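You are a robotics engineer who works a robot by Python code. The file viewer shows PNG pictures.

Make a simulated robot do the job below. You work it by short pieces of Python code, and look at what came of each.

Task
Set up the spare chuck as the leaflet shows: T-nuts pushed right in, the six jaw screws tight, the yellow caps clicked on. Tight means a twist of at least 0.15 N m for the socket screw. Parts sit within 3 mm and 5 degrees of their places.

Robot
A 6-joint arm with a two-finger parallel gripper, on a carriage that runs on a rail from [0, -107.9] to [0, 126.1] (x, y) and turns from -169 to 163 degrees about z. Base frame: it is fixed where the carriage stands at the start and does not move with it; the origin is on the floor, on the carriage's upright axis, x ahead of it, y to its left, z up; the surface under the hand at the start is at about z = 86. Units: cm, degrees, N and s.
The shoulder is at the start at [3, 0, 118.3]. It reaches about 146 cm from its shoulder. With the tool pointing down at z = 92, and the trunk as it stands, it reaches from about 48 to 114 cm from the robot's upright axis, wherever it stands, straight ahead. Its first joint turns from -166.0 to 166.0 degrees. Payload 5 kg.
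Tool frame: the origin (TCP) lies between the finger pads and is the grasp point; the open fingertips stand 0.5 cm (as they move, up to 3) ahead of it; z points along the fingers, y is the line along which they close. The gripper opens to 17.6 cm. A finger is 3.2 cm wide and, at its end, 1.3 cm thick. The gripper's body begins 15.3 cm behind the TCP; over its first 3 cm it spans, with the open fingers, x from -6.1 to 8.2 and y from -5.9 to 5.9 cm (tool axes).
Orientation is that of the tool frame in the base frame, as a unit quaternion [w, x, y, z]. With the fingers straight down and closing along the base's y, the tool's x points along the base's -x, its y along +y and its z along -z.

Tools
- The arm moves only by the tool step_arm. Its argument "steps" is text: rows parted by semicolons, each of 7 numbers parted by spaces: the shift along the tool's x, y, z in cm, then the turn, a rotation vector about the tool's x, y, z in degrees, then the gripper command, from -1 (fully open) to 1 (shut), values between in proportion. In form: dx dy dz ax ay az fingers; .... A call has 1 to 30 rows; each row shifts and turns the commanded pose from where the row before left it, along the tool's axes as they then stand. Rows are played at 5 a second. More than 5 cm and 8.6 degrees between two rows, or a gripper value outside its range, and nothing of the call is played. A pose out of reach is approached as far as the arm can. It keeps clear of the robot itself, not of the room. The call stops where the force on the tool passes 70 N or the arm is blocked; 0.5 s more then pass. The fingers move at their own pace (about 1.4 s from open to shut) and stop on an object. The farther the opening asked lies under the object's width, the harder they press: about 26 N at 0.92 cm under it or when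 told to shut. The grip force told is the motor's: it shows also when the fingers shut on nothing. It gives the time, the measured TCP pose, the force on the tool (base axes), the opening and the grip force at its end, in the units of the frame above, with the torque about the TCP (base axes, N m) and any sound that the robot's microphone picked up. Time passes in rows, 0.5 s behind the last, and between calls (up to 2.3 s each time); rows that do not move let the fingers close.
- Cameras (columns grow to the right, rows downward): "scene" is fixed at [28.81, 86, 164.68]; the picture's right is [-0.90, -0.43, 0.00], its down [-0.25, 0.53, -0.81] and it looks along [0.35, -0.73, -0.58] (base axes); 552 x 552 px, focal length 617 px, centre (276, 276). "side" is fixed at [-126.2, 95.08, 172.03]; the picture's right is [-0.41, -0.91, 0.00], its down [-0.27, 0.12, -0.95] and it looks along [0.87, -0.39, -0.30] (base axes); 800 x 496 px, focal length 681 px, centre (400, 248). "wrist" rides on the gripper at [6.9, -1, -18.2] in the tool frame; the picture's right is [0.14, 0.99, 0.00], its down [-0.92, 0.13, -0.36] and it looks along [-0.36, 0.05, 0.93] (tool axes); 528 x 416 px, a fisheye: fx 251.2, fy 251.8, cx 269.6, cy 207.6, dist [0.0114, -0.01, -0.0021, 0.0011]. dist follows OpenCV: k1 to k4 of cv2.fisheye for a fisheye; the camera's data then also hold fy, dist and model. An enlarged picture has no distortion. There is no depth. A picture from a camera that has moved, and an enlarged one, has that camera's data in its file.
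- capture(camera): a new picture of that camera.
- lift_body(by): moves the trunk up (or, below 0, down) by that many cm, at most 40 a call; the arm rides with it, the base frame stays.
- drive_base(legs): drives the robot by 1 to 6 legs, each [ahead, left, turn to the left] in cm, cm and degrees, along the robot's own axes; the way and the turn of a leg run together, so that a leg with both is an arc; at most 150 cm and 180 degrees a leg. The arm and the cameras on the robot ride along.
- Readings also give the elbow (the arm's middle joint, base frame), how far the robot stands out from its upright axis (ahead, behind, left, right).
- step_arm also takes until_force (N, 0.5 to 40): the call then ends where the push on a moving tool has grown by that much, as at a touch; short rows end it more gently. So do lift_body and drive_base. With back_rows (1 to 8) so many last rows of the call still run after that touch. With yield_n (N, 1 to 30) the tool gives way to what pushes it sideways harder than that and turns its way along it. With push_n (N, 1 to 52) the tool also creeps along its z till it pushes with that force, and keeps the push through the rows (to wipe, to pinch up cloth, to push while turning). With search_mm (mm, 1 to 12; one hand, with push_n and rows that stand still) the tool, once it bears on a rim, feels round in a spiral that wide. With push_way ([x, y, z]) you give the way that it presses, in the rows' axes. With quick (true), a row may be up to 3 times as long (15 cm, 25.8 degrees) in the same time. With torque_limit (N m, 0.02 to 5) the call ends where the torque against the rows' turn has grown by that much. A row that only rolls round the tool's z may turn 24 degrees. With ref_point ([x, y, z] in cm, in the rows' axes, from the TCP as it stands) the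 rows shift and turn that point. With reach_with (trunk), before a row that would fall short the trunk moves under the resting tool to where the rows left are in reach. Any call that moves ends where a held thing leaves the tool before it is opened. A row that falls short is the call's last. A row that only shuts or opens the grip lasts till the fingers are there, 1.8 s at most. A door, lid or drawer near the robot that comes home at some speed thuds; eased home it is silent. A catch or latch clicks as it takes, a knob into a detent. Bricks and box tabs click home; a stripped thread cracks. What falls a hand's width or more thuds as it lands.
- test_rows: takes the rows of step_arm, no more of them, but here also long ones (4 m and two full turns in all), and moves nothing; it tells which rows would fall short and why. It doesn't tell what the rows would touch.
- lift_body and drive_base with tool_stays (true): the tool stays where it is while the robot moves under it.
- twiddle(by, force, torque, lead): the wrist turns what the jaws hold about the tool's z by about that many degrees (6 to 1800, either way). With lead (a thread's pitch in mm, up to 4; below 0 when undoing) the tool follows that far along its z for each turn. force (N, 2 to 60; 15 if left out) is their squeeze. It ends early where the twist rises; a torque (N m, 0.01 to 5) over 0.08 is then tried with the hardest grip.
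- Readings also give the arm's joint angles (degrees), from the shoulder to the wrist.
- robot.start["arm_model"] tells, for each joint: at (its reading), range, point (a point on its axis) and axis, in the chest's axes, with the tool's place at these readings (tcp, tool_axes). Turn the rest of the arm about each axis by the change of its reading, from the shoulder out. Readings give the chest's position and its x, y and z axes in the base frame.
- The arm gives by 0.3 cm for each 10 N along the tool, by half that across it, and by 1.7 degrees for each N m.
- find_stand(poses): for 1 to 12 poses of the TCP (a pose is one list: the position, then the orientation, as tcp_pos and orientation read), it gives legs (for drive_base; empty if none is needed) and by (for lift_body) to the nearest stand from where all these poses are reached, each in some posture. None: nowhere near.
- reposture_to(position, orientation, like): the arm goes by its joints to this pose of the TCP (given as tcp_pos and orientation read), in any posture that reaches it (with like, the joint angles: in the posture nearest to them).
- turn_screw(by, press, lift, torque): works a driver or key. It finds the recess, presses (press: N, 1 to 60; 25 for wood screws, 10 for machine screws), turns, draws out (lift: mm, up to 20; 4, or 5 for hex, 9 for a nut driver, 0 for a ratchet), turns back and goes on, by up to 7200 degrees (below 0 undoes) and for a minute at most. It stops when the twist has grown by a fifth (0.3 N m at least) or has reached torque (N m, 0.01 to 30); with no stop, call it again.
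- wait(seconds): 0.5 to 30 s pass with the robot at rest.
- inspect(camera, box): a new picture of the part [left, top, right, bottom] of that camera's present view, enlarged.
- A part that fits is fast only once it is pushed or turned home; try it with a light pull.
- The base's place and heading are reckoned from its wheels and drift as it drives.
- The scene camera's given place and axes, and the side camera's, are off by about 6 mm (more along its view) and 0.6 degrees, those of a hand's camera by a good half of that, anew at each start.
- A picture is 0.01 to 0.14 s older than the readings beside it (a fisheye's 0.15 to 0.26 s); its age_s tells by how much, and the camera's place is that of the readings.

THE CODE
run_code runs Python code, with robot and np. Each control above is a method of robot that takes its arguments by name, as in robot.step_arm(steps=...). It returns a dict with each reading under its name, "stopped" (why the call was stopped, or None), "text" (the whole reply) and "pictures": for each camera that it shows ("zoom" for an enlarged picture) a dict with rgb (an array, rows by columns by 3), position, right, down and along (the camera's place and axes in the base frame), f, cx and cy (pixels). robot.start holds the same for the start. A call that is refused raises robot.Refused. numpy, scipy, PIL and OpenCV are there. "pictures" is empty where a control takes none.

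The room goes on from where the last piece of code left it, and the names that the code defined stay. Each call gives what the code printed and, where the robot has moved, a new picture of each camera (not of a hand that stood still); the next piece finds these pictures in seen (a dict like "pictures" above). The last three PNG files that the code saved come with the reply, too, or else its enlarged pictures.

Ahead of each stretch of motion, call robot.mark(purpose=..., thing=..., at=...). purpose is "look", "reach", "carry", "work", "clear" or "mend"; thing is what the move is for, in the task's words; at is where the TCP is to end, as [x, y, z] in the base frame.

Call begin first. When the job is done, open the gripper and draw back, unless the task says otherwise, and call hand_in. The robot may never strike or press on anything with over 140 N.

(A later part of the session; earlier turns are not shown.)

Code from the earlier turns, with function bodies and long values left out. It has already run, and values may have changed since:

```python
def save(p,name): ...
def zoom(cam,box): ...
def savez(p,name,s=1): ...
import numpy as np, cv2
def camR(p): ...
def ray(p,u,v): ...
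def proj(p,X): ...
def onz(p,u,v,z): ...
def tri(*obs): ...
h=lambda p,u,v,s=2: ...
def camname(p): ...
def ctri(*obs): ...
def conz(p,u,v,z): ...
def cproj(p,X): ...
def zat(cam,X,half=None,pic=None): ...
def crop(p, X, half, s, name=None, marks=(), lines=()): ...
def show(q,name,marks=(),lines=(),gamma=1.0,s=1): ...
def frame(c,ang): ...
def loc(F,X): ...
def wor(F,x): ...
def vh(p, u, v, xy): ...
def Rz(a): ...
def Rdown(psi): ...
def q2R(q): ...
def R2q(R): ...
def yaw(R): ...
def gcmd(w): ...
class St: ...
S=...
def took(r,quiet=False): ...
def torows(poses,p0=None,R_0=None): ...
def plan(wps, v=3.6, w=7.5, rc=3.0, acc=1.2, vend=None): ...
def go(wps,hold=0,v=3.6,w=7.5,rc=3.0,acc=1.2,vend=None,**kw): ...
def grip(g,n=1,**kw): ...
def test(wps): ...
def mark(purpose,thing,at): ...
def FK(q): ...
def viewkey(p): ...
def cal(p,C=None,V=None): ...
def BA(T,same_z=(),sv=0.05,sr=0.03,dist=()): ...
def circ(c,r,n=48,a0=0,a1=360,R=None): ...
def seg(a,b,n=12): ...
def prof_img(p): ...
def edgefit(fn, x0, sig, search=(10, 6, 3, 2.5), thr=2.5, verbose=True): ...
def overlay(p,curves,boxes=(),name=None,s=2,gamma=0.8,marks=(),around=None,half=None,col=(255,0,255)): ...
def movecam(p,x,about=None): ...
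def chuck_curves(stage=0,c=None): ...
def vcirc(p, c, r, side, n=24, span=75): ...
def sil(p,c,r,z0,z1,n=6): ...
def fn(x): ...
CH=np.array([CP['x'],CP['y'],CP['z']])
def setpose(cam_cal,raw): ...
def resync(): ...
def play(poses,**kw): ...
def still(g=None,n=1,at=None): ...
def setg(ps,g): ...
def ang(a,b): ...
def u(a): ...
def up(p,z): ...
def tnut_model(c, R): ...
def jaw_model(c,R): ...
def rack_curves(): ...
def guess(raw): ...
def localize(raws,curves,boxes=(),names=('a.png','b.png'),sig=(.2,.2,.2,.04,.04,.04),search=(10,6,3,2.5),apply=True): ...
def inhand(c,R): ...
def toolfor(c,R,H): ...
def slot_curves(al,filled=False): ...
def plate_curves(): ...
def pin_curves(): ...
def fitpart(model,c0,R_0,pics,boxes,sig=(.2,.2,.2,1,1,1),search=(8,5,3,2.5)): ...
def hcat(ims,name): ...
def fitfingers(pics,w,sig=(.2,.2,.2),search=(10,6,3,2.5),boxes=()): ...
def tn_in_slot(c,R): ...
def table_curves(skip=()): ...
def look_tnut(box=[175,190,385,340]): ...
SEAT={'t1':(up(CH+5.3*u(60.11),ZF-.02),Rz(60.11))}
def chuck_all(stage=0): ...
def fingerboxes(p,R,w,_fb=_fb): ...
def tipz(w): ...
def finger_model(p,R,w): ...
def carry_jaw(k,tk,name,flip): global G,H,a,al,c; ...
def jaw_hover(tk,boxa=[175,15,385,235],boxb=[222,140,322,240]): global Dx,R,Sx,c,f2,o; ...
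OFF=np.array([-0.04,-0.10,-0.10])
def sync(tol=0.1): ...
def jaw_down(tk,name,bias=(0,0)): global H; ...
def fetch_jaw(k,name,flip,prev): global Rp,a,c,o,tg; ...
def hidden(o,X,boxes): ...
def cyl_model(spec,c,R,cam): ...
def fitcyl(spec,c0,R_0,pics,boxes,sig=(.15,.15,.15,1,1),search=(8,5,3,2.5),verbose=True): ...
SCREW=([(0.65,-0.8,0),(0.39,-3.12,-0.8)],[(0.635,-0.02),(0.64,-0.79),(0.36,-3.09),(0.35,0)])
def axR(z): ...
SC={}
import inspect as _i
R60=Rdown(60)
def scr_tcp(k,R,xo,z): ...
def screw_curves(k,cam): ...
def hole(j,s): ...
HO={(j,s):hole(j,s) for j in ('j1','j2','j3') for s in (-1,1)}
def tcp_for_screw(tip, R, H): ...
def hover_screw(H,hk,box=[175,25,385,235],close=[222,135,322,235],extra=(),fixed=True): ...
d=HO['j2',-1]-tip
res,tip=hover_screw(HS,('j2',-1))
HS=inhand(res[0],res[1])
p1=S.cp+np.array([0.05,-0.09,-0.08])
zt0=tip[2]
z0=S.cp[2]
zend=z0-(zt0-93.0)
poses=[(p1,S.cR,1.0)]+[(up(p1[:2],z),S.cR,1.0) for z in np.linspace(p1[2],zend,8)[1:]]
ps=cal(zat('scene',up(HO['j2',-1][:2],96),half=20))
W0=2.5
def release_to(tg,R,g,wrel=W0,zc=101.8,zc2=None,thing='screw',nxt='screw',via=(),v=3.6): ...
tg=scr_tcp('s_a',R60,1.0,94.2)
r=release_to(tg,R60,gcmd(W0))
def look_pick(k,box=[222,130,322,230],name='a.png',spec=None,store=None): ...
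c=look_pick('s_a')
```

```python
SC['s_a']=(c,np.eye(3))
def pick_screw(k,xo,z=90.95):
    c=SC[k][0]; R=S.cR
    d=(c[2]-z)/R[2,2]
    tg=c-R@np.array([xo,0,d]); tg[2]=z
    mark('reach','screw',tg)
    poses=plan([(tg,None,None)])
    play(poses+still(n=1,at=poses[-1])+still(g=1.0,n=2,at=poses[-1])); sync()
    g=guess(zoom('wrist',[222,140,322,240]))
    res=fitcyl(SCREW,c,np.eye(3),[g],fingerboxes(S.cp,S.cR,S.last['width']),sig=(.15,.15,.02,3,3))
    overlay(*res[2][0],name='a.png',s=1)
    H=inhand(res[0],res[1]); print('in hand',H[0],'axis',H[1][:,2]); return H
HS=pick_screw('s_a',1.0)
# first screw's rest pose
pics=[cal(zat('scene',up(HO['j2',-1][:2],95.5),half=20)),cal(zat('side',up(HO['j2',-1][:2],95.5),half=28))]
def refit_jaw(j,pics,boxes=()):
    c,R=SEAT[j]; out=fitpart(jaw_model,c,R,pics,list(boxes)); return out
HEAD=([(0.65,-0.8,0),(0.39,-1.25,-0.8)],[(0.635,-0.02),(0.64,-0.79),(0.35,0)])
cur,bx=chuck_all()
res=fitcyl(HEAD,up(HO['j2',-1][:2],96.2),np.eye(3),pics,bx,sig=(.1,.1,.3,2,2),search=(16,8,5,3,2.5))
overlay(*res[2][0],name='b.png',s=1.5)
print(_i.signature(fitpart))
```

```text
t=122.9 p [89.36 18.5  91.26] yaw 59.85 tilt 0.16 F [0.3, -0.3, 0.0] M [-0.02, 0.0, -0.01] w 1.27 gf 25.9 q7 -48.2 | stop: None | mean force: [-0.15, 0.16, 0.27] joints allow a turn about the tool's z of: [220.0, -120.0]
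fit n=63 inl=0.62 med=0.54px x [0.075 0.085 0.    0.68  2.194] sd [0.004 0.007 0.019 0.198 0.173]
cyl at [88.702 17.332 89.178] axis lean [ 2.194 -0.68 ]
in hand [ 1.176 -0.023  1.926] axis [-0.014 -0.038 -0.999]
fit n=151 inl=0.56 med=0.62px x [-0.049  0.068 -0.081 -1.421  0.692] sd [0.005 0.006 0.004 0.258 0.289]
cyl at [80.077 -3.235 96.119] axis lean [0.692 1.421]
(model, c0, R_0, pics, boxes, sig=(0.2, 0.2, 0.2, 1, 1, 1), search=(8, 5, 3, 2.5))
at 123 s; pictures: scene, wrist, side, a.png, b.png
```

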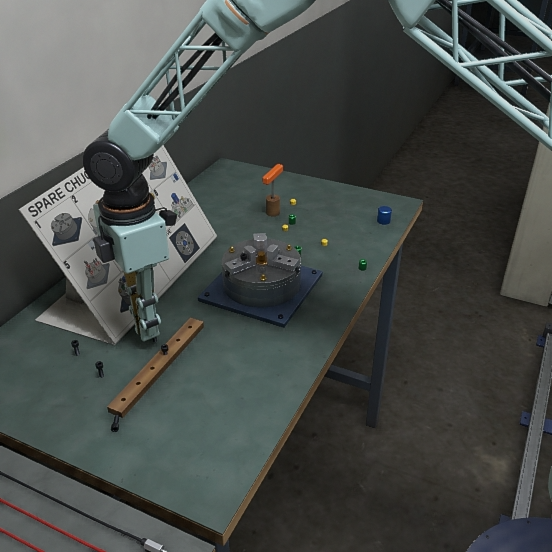

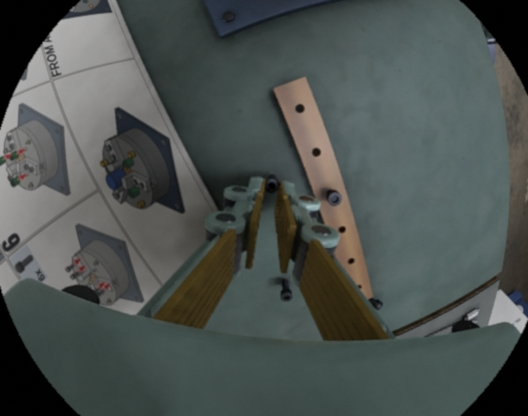

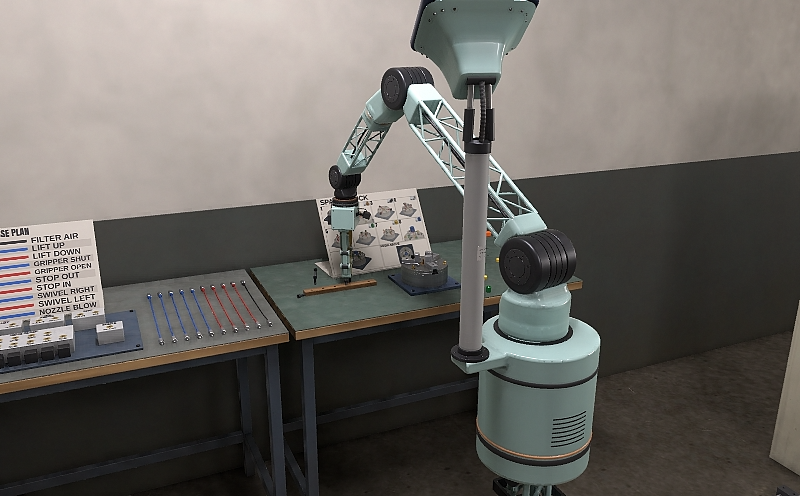

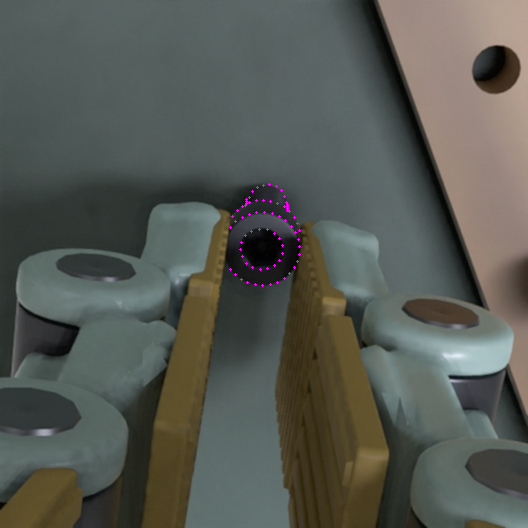

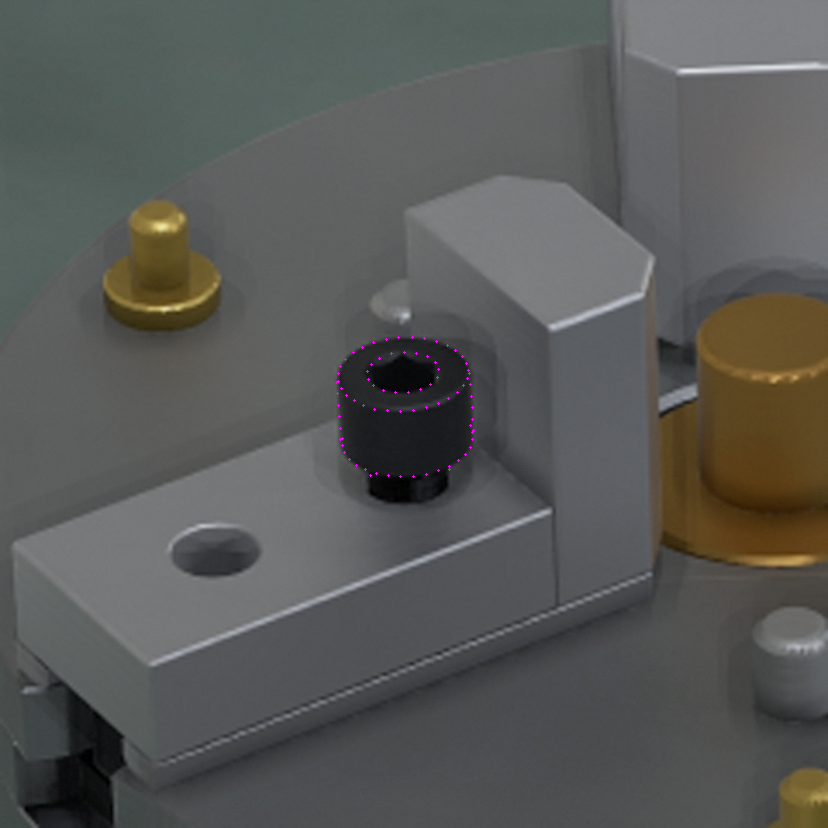

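```python
INS={('j2',-1):(res[0],res[1])}
def ins_boxes():
    B=[]
    for k,(c,R) in INS.items(): B+=cyl_model(HEAD,c,R,np.array([0,0,200.]))[1]
    return B
def other_boxes(j):
    B=[(up(CH,94.2),np.eye(3),[.7,.7,.85])]
    for k,(c_,R_) in SEAT.items():
        if k[0]=='j' and k!=j: B+=jaw_model(c_,R_)[1]
    return B
def rejaw(j,extra=()):
    c,R=SEAT[j]
    pics=[cal(zat('scene',up(c[:2],95.2),half=22)),cal(zat('side',up(c[:2],95.2),half=34))]
    o=fitpart(jaw_model,c,R,pics,other_boxes(j)+ins_boxes()+list(extra),sig=(.08,.08,.02,.3,.3,1))
    print(j,'moved',o[0]-c); return o
o=rejaw('j2'); print(len(o))
SEAT['j2']=(o[0],o[1]); HO={(j,s):hole(j,s) for j in ('j1','j2','j3') for s in (-1,1)}
def carry_screw(hk,R,H,zc=101.8,via=(),ztip=95.3):
    tg=tcp_for_screw(up(HO[hk][:2],ztip),R,H); mark('carry','screw',tg)
    poses=plan([(up(S.cp[:2],max(S.cp[2]+4,zc-3)),None,None)]+list(via)+[(up(tg[:2],zc),R,None),(tg,R,None)],rc=2.5)
    print(len(poses),[tuple(q[0].round(1).tolist()) for q in poses])
    return poses
HS=(HS[0],S.cR.T@np.eye(3))
poses=carry_screw(('j2',1),S.cR,HS,via=[(np.array([84.0,5.0,101.8]),None,None)])
```

```text
fit n=282 inl=0.70 med=0.47px x [-0.091  0.097  0.076 -0.359 -0.581  0.707] sd [0.004 0.005 0.003 0.073 0.071 0.117]
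part at [80.578 -2.249 93.476] axis 61.15 lean [-0.583  0.355]
j2 moved [-0.091  0.097  0.076]
3
11 [(89.3, 18.4, 91.9), (89.3, 18.3, 93.9), (89.2, 18.3, 97.0), (88.6, 16.6, 99.1), (87.3, 13.5, 99.9), (86.1, 10.3, 100.6), (84.8, 7.1, 101.3), (83.5, 3.9, 101.8), (82.3, 1.1, 101.7), (81.7, -0.2, 101.2), (81.7, -0.3, 100.4)]
at 123 s; pictures: 304_zoom.png, 305_zoom.png
```

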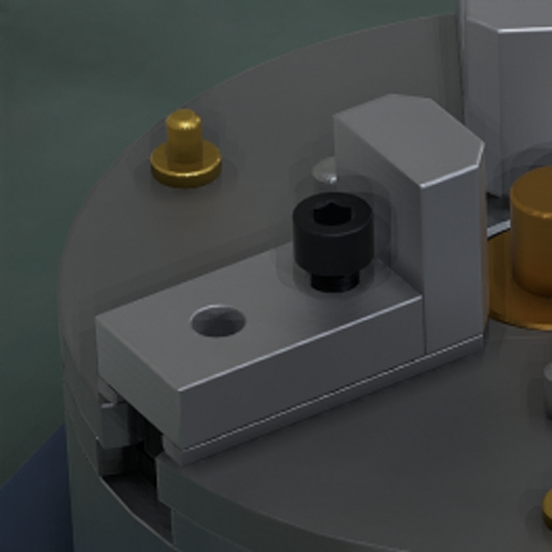

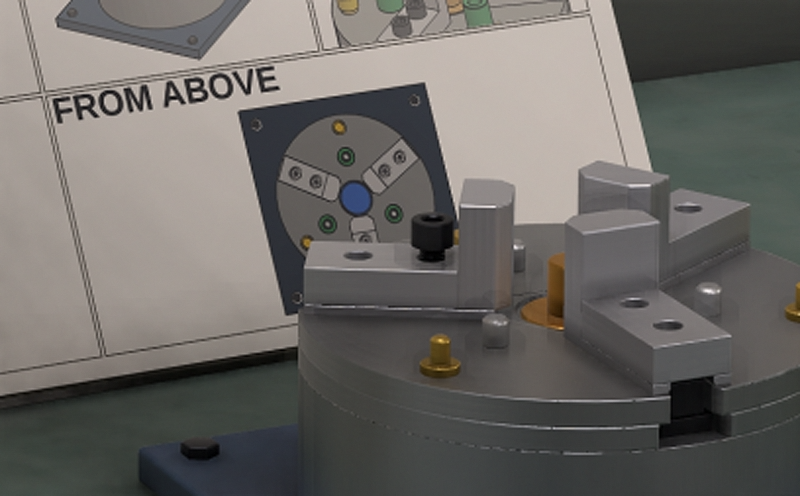

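```python
SEAT['j2']=(np.array([80.669,-2.346,93.40]),Rz(60.4))
def rejaw(j,extra=(),store=True):
    global HO
    c,R=SEAT[j]
    pics=[cal(zat('scene',up(c[:2],95.2),half=22)),cal(zat('side',up(c[:2],95.2),half=34))]
    o=fitpart(jaw_model,c,R,pics,other_boxes(j)+ins_boxes()+list(extra),sig=(.08,.08,.0005,.01,.01,1))
    print(j,'moved',o[0]-c)
    if store: SEAT[j]=(o[0],o[1]); HO={(j,s):hole(j,s) for j in ('j1','j2','j3') for s in (-1,1)}
    return o
o=rejaw('j2')
poses=carry_screw(('j2',1),S.cR,HS,via=[(np.array([84.0,5.0,101.8]),None,None)],ztip=95.25)
r=play(poses+still(n=3,at=poses[-1])); sync()
res,tip=hover_screw(HS,('j2',1),extra=ins_boxes())
```

```text
fit n=279 inl=0.56 med=0.64px x [0.004 0.058 0.    0.    0.001 0.68 ] sd [0.002 0.003 0.    0.01  0.01  0.091]
part at [80.673 -2.288 93.4  ] axis 61.08 lean [ 0.001 -0.   ]
j2 moved [0.004 0.058 0.   ]
11 [(89.3, 18.4, 91.9), (89.3, 18.3, 93.9), (89.2, 18.3, 97.1), (88.6, 16.6, 99.1), (87.3, 13.5, 99.9), (86.1, 10.3, 100.6), (84.8, 7.0, 101.3), (83.5, 3.8, 101.8), (82.3, 1.0, 101.7), (81.8, -0.3, 101.1), (81.8, -0.3, 100.3)]
t=125.8 p [ 81.64  -0.61 100.06] yaw 59.85 tilt 0.26 F [-0.1, 0.9, 2.2] M [-0.04, 0.03, -0.01] w 1.27 gf 25.7 q7 -60.5 | stop: None | mean force: [-0.65, -0.07, 1.96] joints allow a turn about the tool's z of: [230.0, -110.0]
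fit n=783 inl=0.67 med=0.48px x [-0.024 -0.016  0.045  0.012  0.112  0.051] sd [0.013 0.013 0.006 0.029 0.03  0.015]
pose [ 81.626  -0.676 100.055] was [ 81.65  -0.66 100.01] off to reading [-0.014 -0.066 -0.005] yaw 59.85 tilt [0.003 0.199]
fit n=136 inl=0.52 med=0.70px x [-0.035  0.046 -0.057  0.838  1.605] sd [0.003 0.003 0.005 0.126 0.098]
cyl at [81.019 -1.652 98.069] axis lean [ 1.686 -0.724]
tcp [ 81.626  -0.676 100.055] reading [ 81.64  -0.61 100.06] inhand [1.155 0.031 1.982] tip [80.927 -1.612 94.931] tip-hole [-0.278 -0.288  0.07 ]
at 126 s; pictures: scene, wrist, side, a.png, b.png, c.png
```

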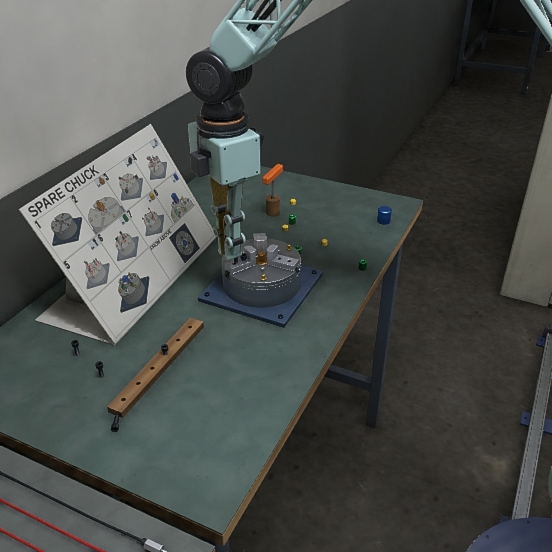

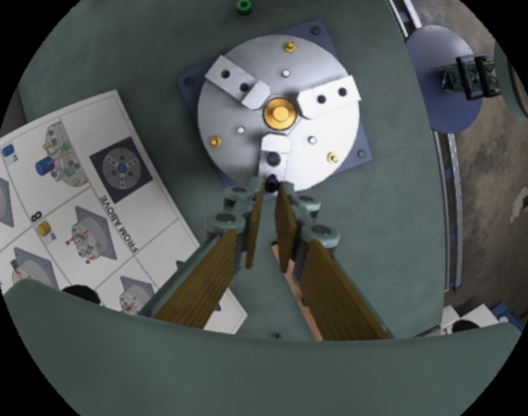

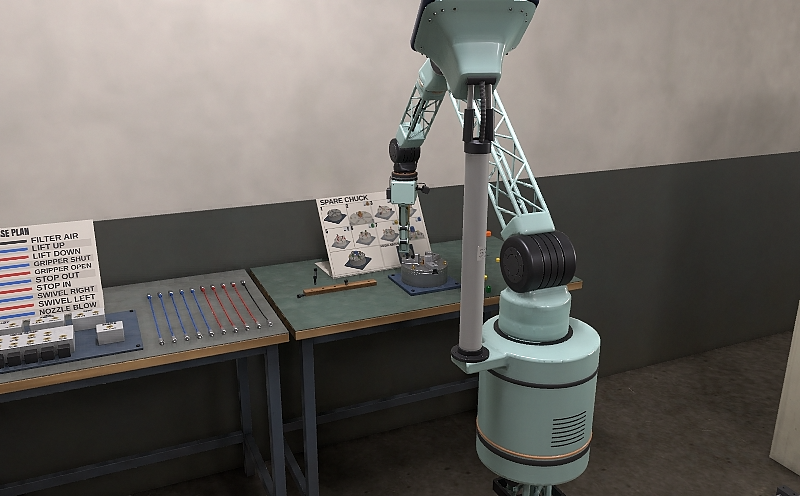

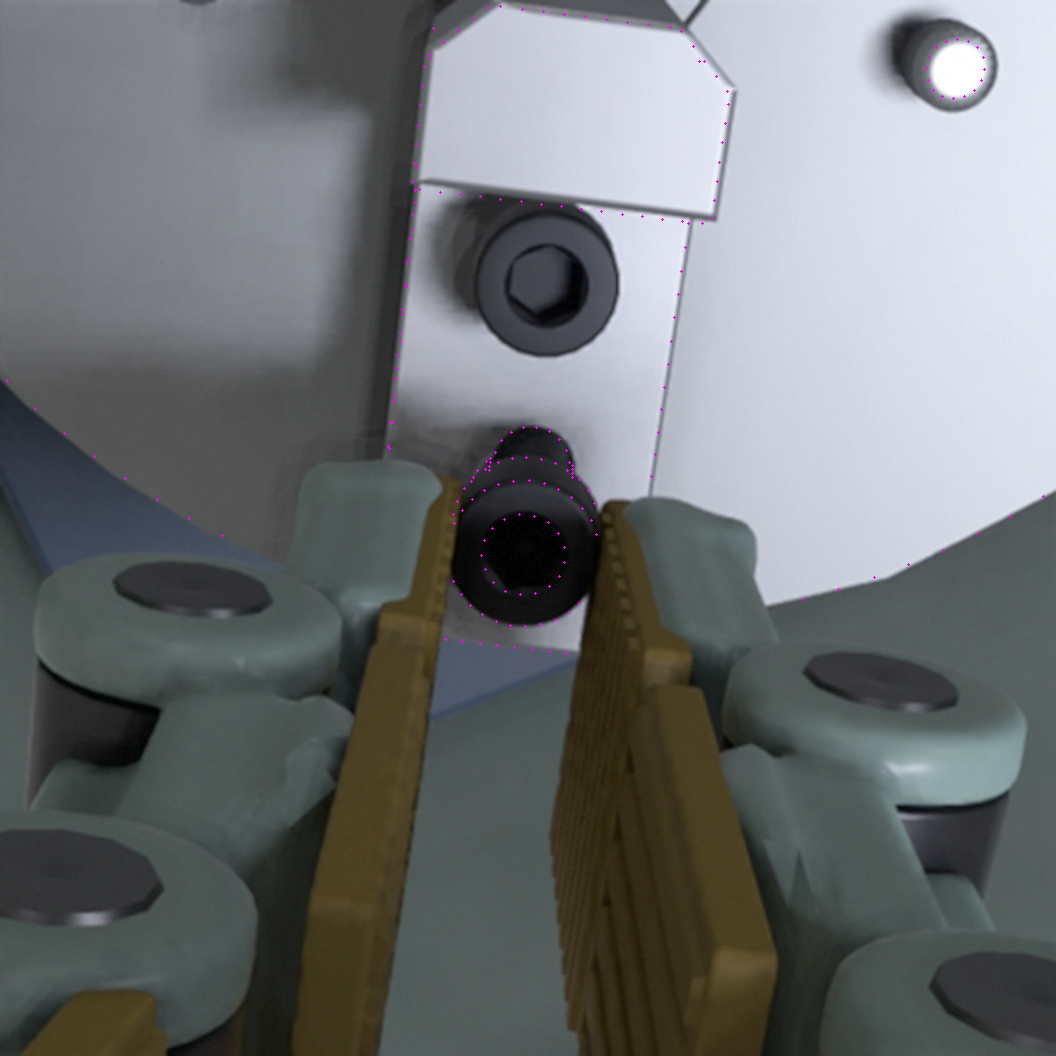

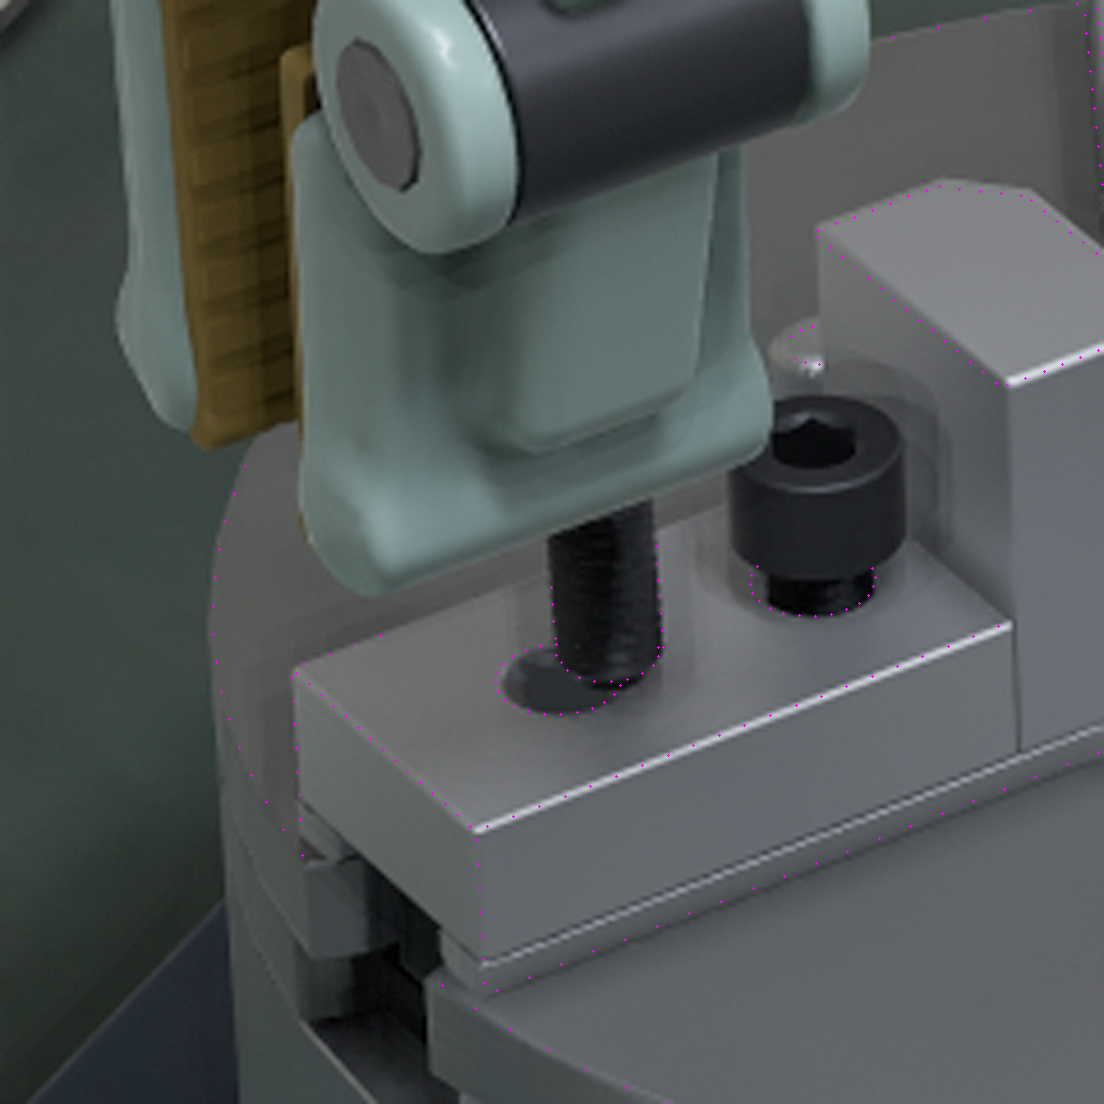

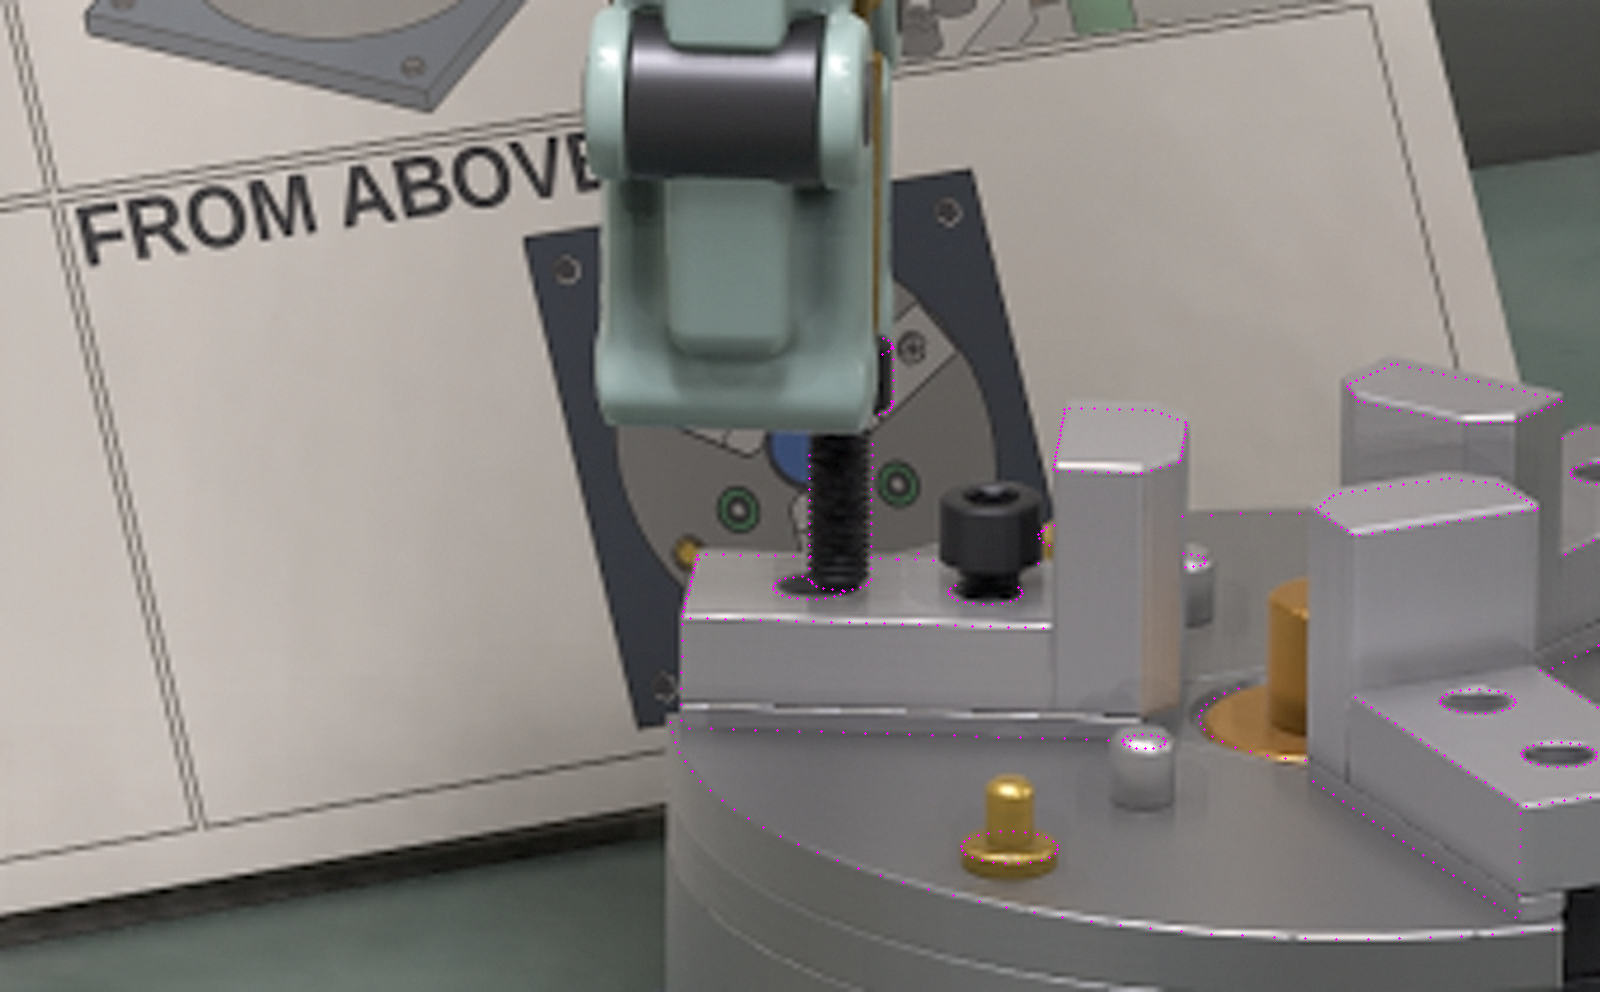

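```python
HS=inhand(res[0],res[1])
d=HO['j2',1]-tip
p1=S.cp+np.array([d[0]*.3,d[1]*.3,0.18]); p2=S.cp+np.array([d[0],d[1],0.18]); mark('carry','screw',p2)
r=play([(p1,S.cR,1.0),(p2,S.cR,1.0)]+still(n=2,at=(p2,S.cR,1.0)))
res,tip=hover_screw(HS,('j2',1),extra=ins_boxes())
```

```text
t=126.8 p [ 82.07  -0.21 100.45] yaw 59.85 tilt 0.16 F [-0.3, 0.0, 0.2] M [0.03, -0.02, -0.03] w 1.27 gf 25.9 q7 -60.3 | stop: None | mean force: [-0.06, 0.47, -0.51] joints allow a turn about the tool's z of: [230.0, -110.0]
fit n=811 inl=0.69 med=0.48px x [0.092 0.008 0.126 0.03  0.091 0.015] sd [0.013 0.013 0.006 0.029 0.029 0.015]
pose [ 81.995  -0.38  100.361] was [ 81.903  -0.388 100.235] off to reading [-0.075 -0.17  -0.089] yaw 59.88 tilt [-0.054  0.169]
fit n=131 inl=0.57 med=0.56px x [ 0.007 -0.004  0.022 -0.022 -0.085] sd [0.003 0.003 0.005 0.115 0.103]
cyl at [81.394 -1.362 98.398] axis lean [ 1.658 -0.671]
tcp [ 81.995  -0.38  100.361] reading [ 82.07  -0.21 100.45] inhand [1.155 0.023 1.961] tip [81.303 -1.325 95.259] tip-hole [0.099 0.    0.399]
at 127 s; pictures: scene, wrist, side, a.png, b.png, c.png
```

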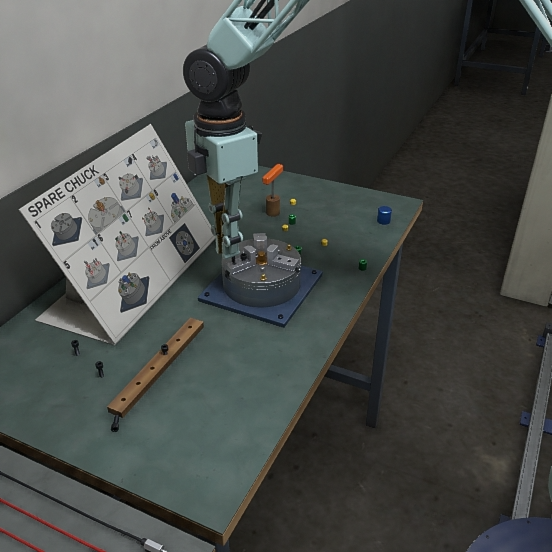

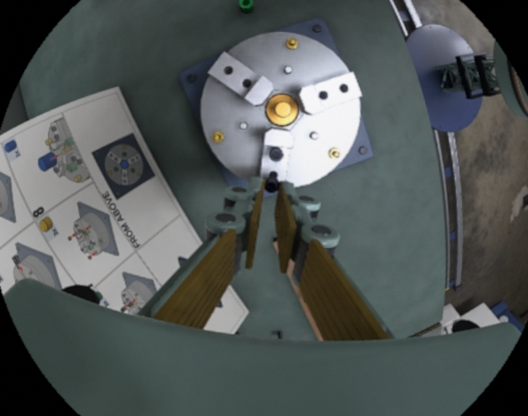

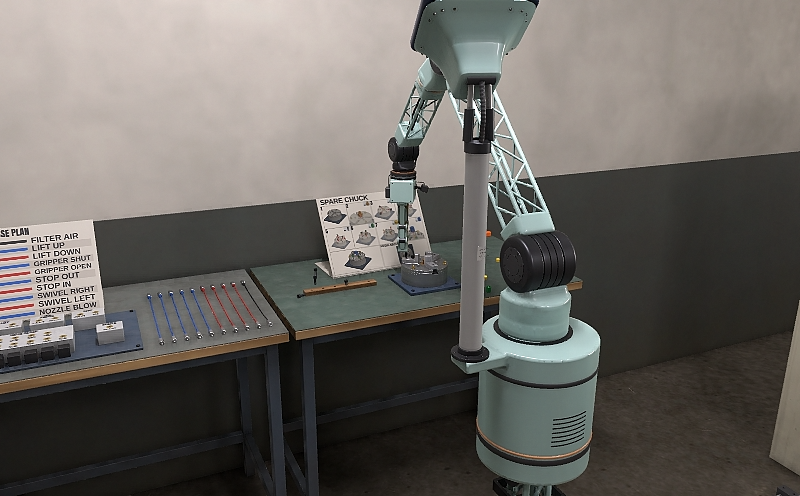

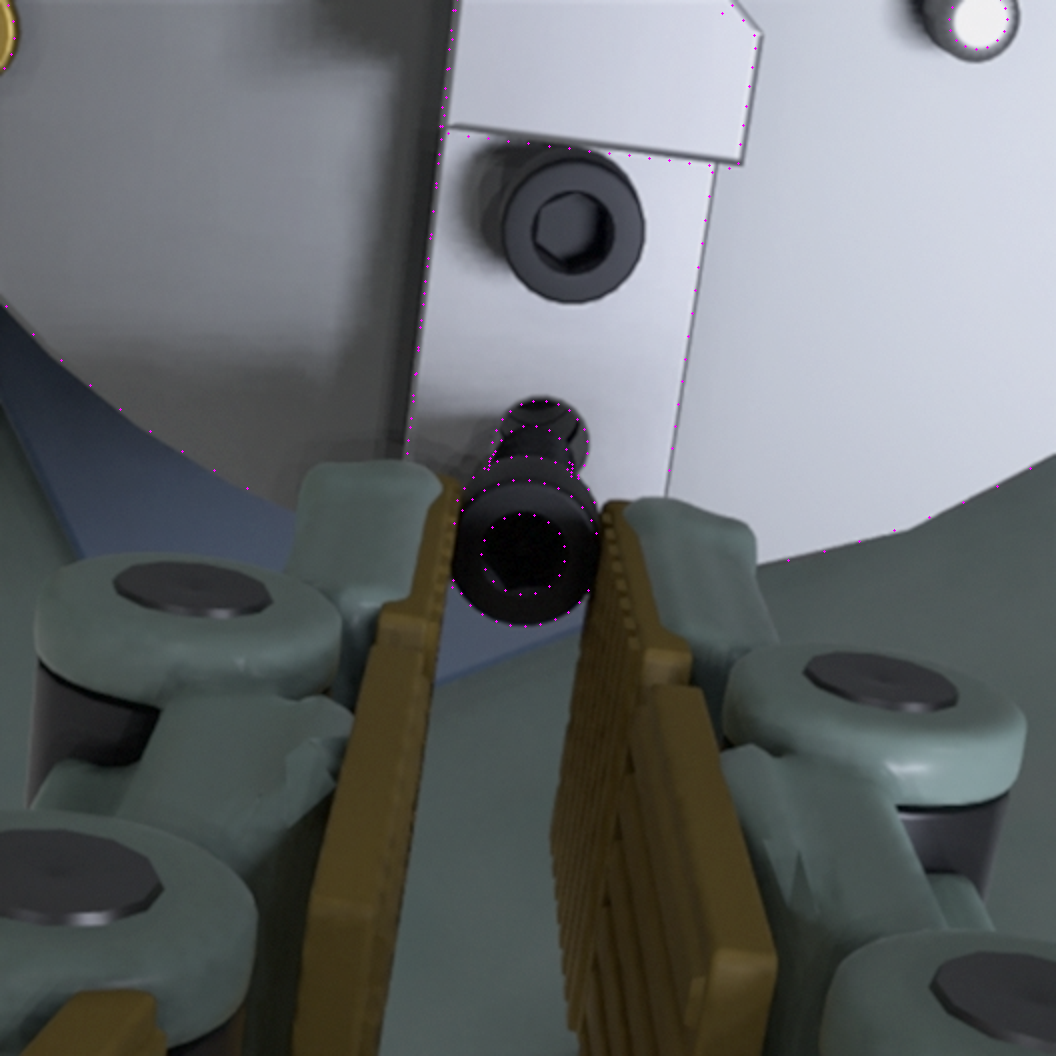

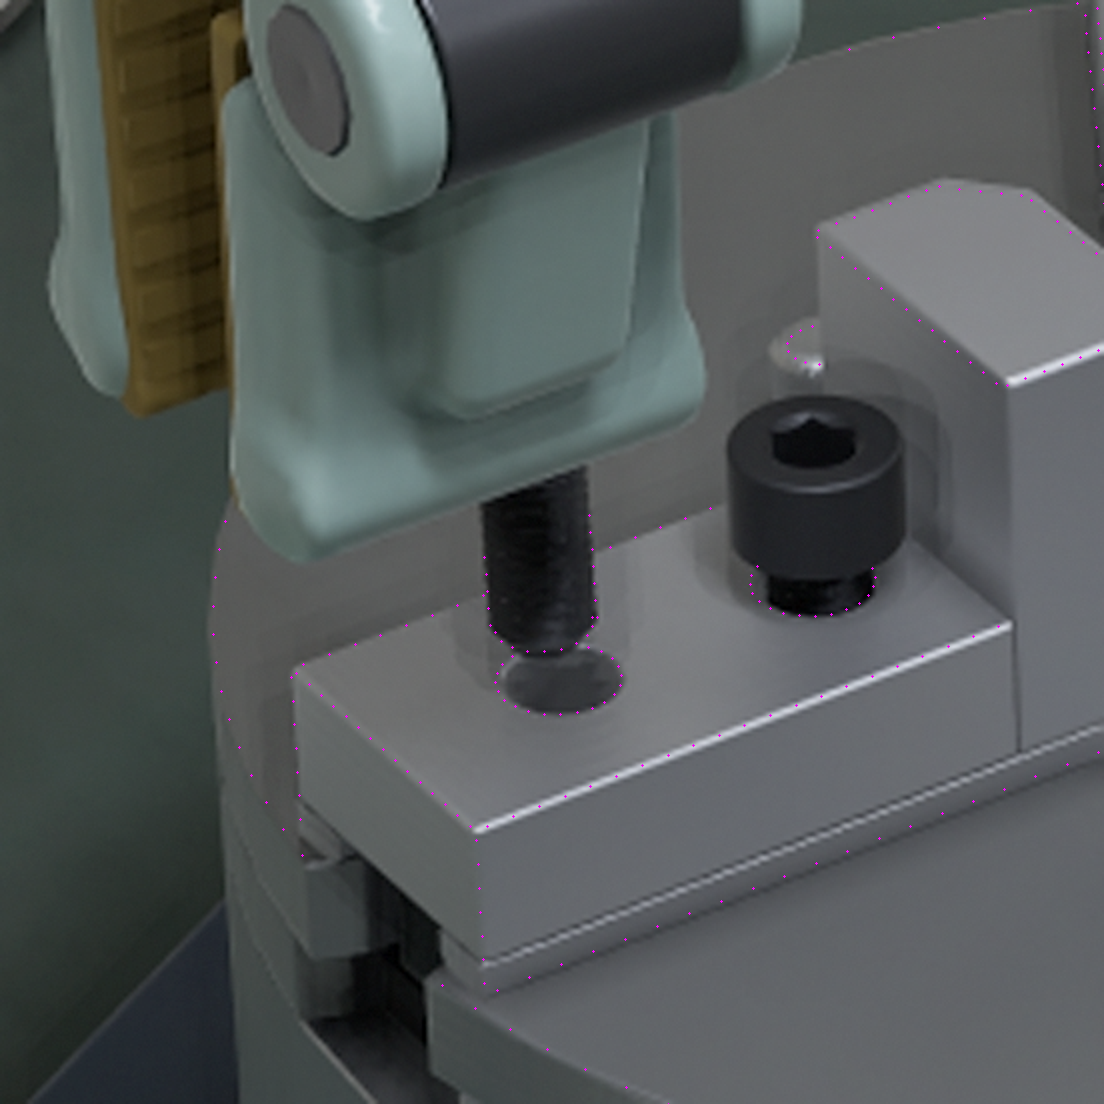

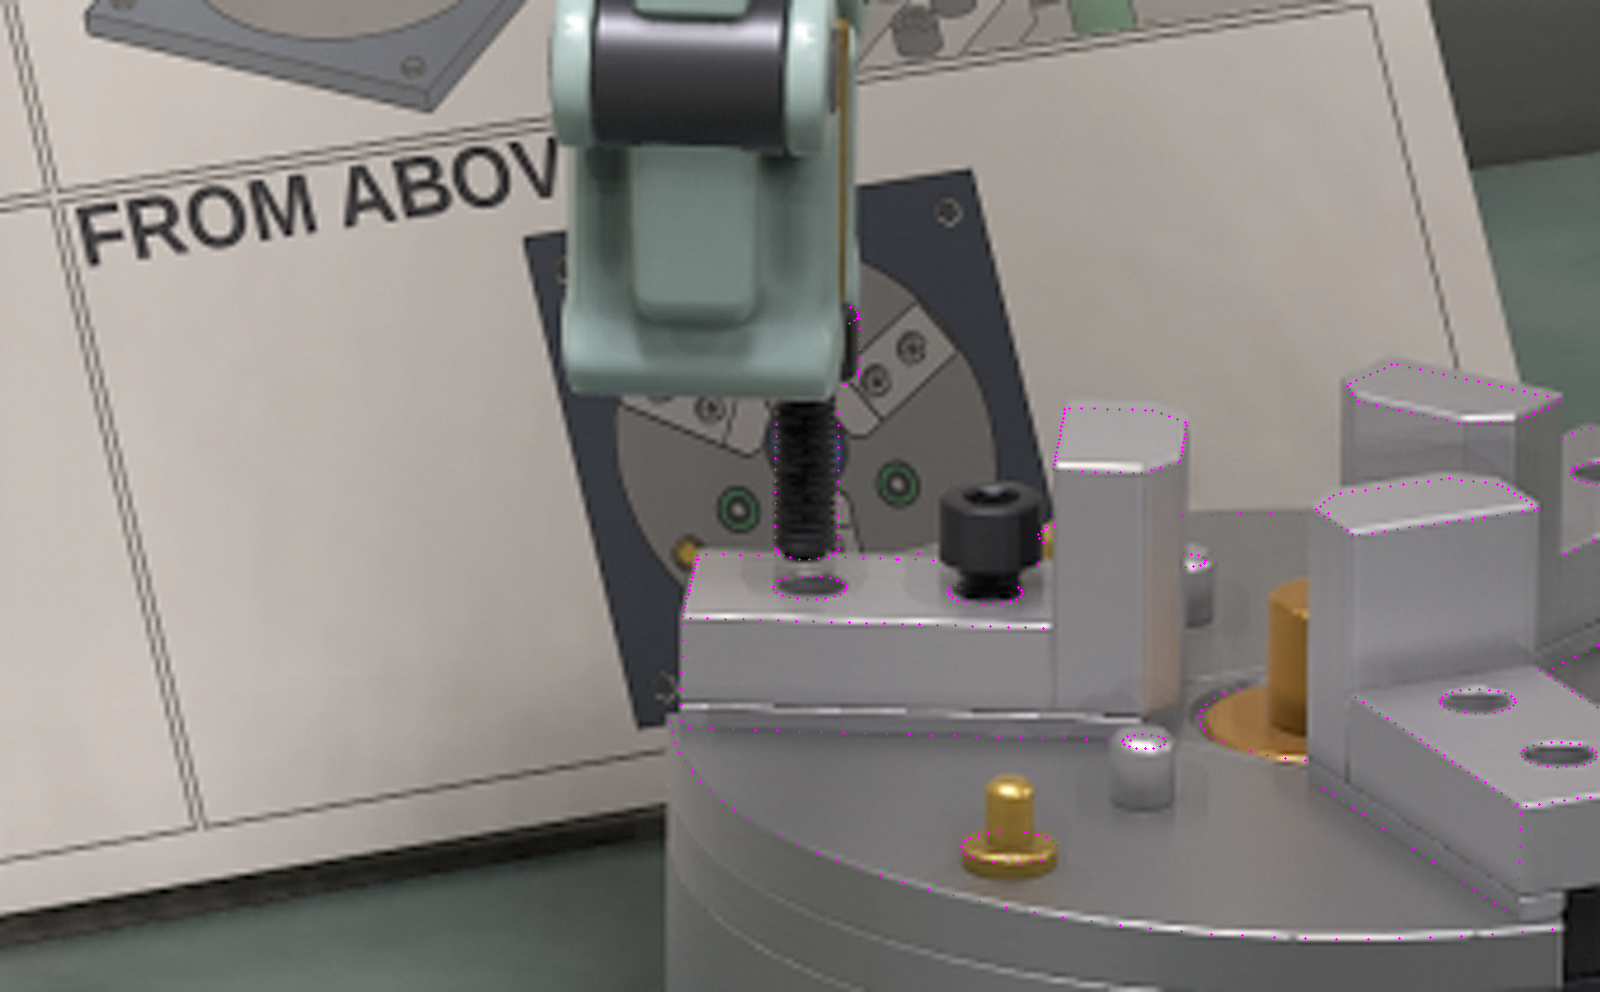

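```python
def insert_screw(hk,tip,gain=0.85,zmin=93.0,F=4.0):
    d=(HO[hk]-tip)*gain; z0=S.cp[2]; zt0=tip[2]
    p1=S.cp+np.array([d[0],d[1],-(zt0-95.1) if zt0>95.1 else 0]); zend=z0-(zt0-zmin)
    mark('carry','screw',up(p1[:2],zend))
    poses=[(p1,S.cR,1.0)]+[(up(p1[:2],z),S.cR,1.0) for z in np.linspace(p1[2],zend,8)[1:]]
    z_r=S.p[2]
    r=play(poses,until_force=F); sync()
    print('tip z',zt0+S.p[2]-z_r)
    savez(zat('scene',up(HO[hk][:2],96),half=20),'b.png',1.5)
    savez(zoom('wrist',[222,135,322,235]),'a.png',1.5)
    return r
r=insert_screw(('j2',1),tip)
```

```text
t=129.0 p [82.11 -0.09 98.76] yaw 59.85 tilt 0.26 F [0.7, 0.5, -0.2] M [0.02, 0.02, 0.02] w 1.27 gf 25.6 q7 -60.3 | stop: stopped in row 8: the force on the tool changed by as much as was asked; the commanded pose now lies on the row's line, as far along as the tool got | joints allow a turn about the tool's z of: [230.0, -110.0] stopped in row 8: the force on the tool changed by as much as was asked; the commanded pose now lies on the row's line, as far along as the tool got
  now at [81.911 -0.38  98.671]
tip z 93.56926982221607
at 129 s; pictures: scene, wrist, side, b.png, a.png
```

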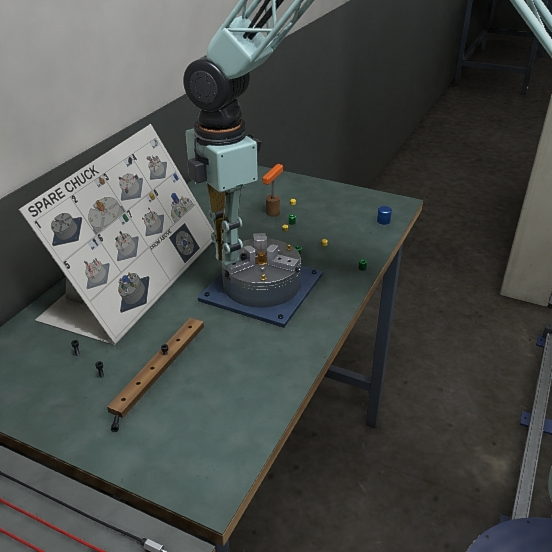

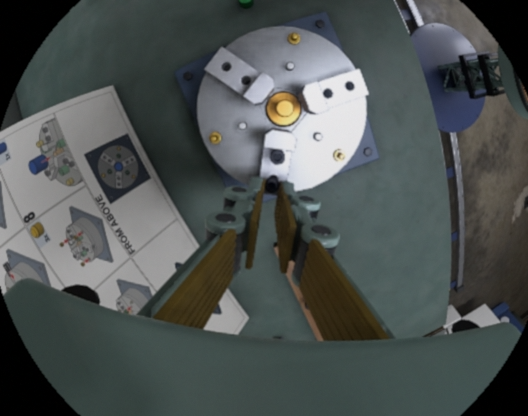

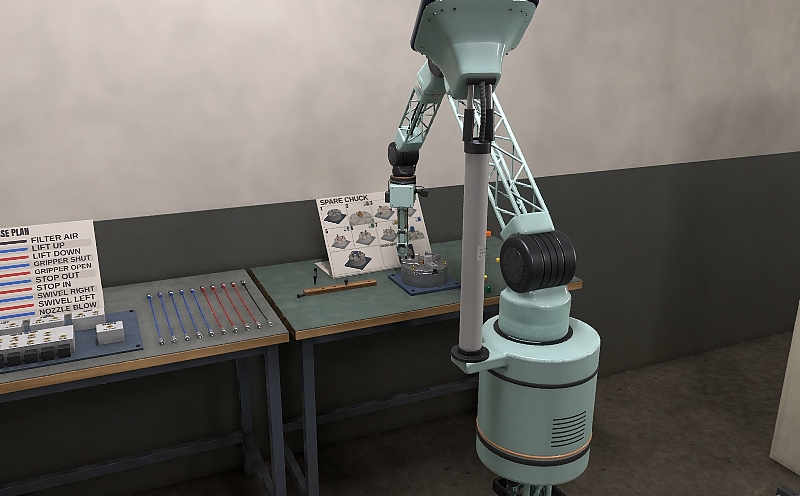

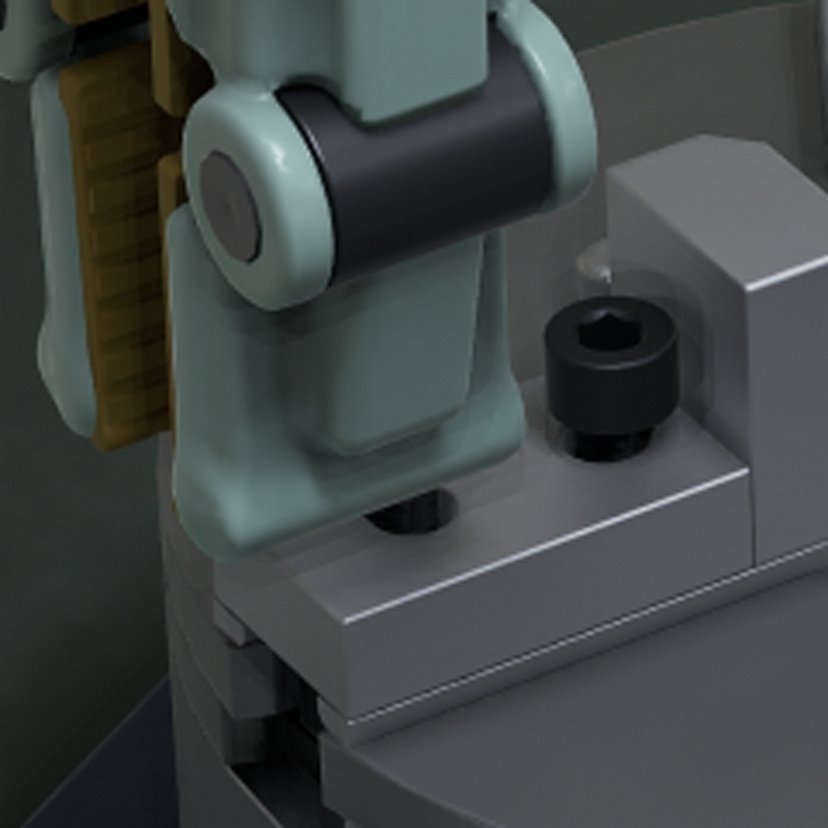

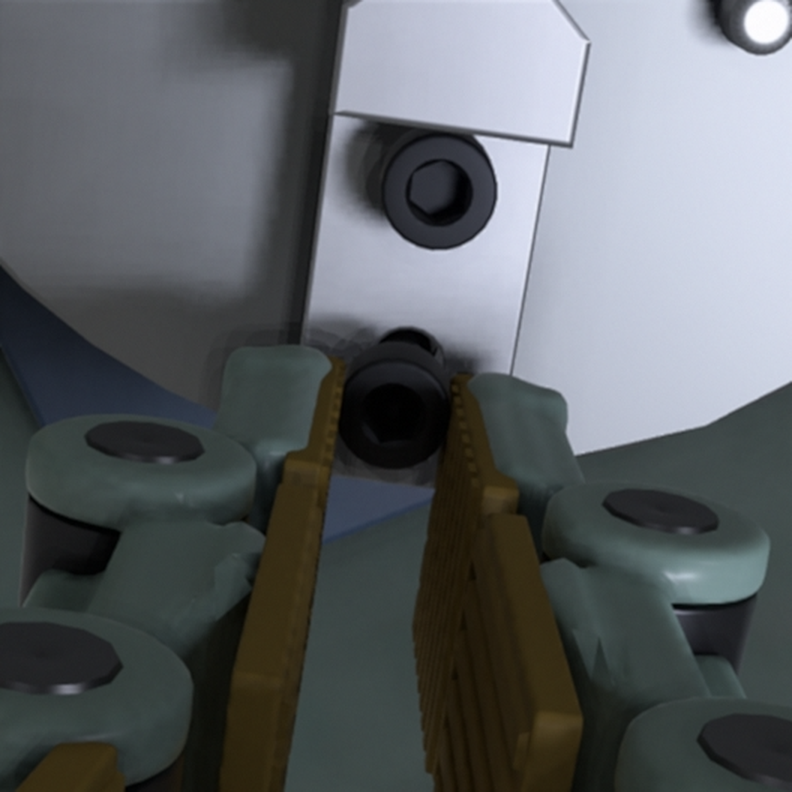

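```python
mark('clear','screw',up(S.cp[:2],101.8))
grip(gcmd(W0),n=2); sync()
def check_in(hk,z0=96.2,wbox=[222,135,322,235],lean=None):
    cur,bx=chuck_all(); FB=fingerboxes(S.cp,S.cR,S.last['width'])
    pics=[cal(zat('scene',up(HO[hk][:2],95.5),half=20)),cal(zat('side',up(HO[hk][:2],95.5),half=28))]
    savez(pics[0],'b.png',1.5); savez(pics[1],'c.png',1.2); savez(zoom('wrist',wbox),'a.png',1.5)
check_in(('j2',1))
```

```text
t=129.8 p [82.11 -0.09 98.76] yaw 59.85 tilt 0.26 F [-0.2, 0.6, -0.5] M [-0.02, 0.0, 0.01] w 2.49 gf 0.1 q7 -60.3 | stop: None | mean force: [-0.02, 0.2, 0.12] joints allow a turn about the tool's z of: [230.0, -110.0]
at 130 s; pictures: scene, wrist, side, b.png, c.png, a.png
```

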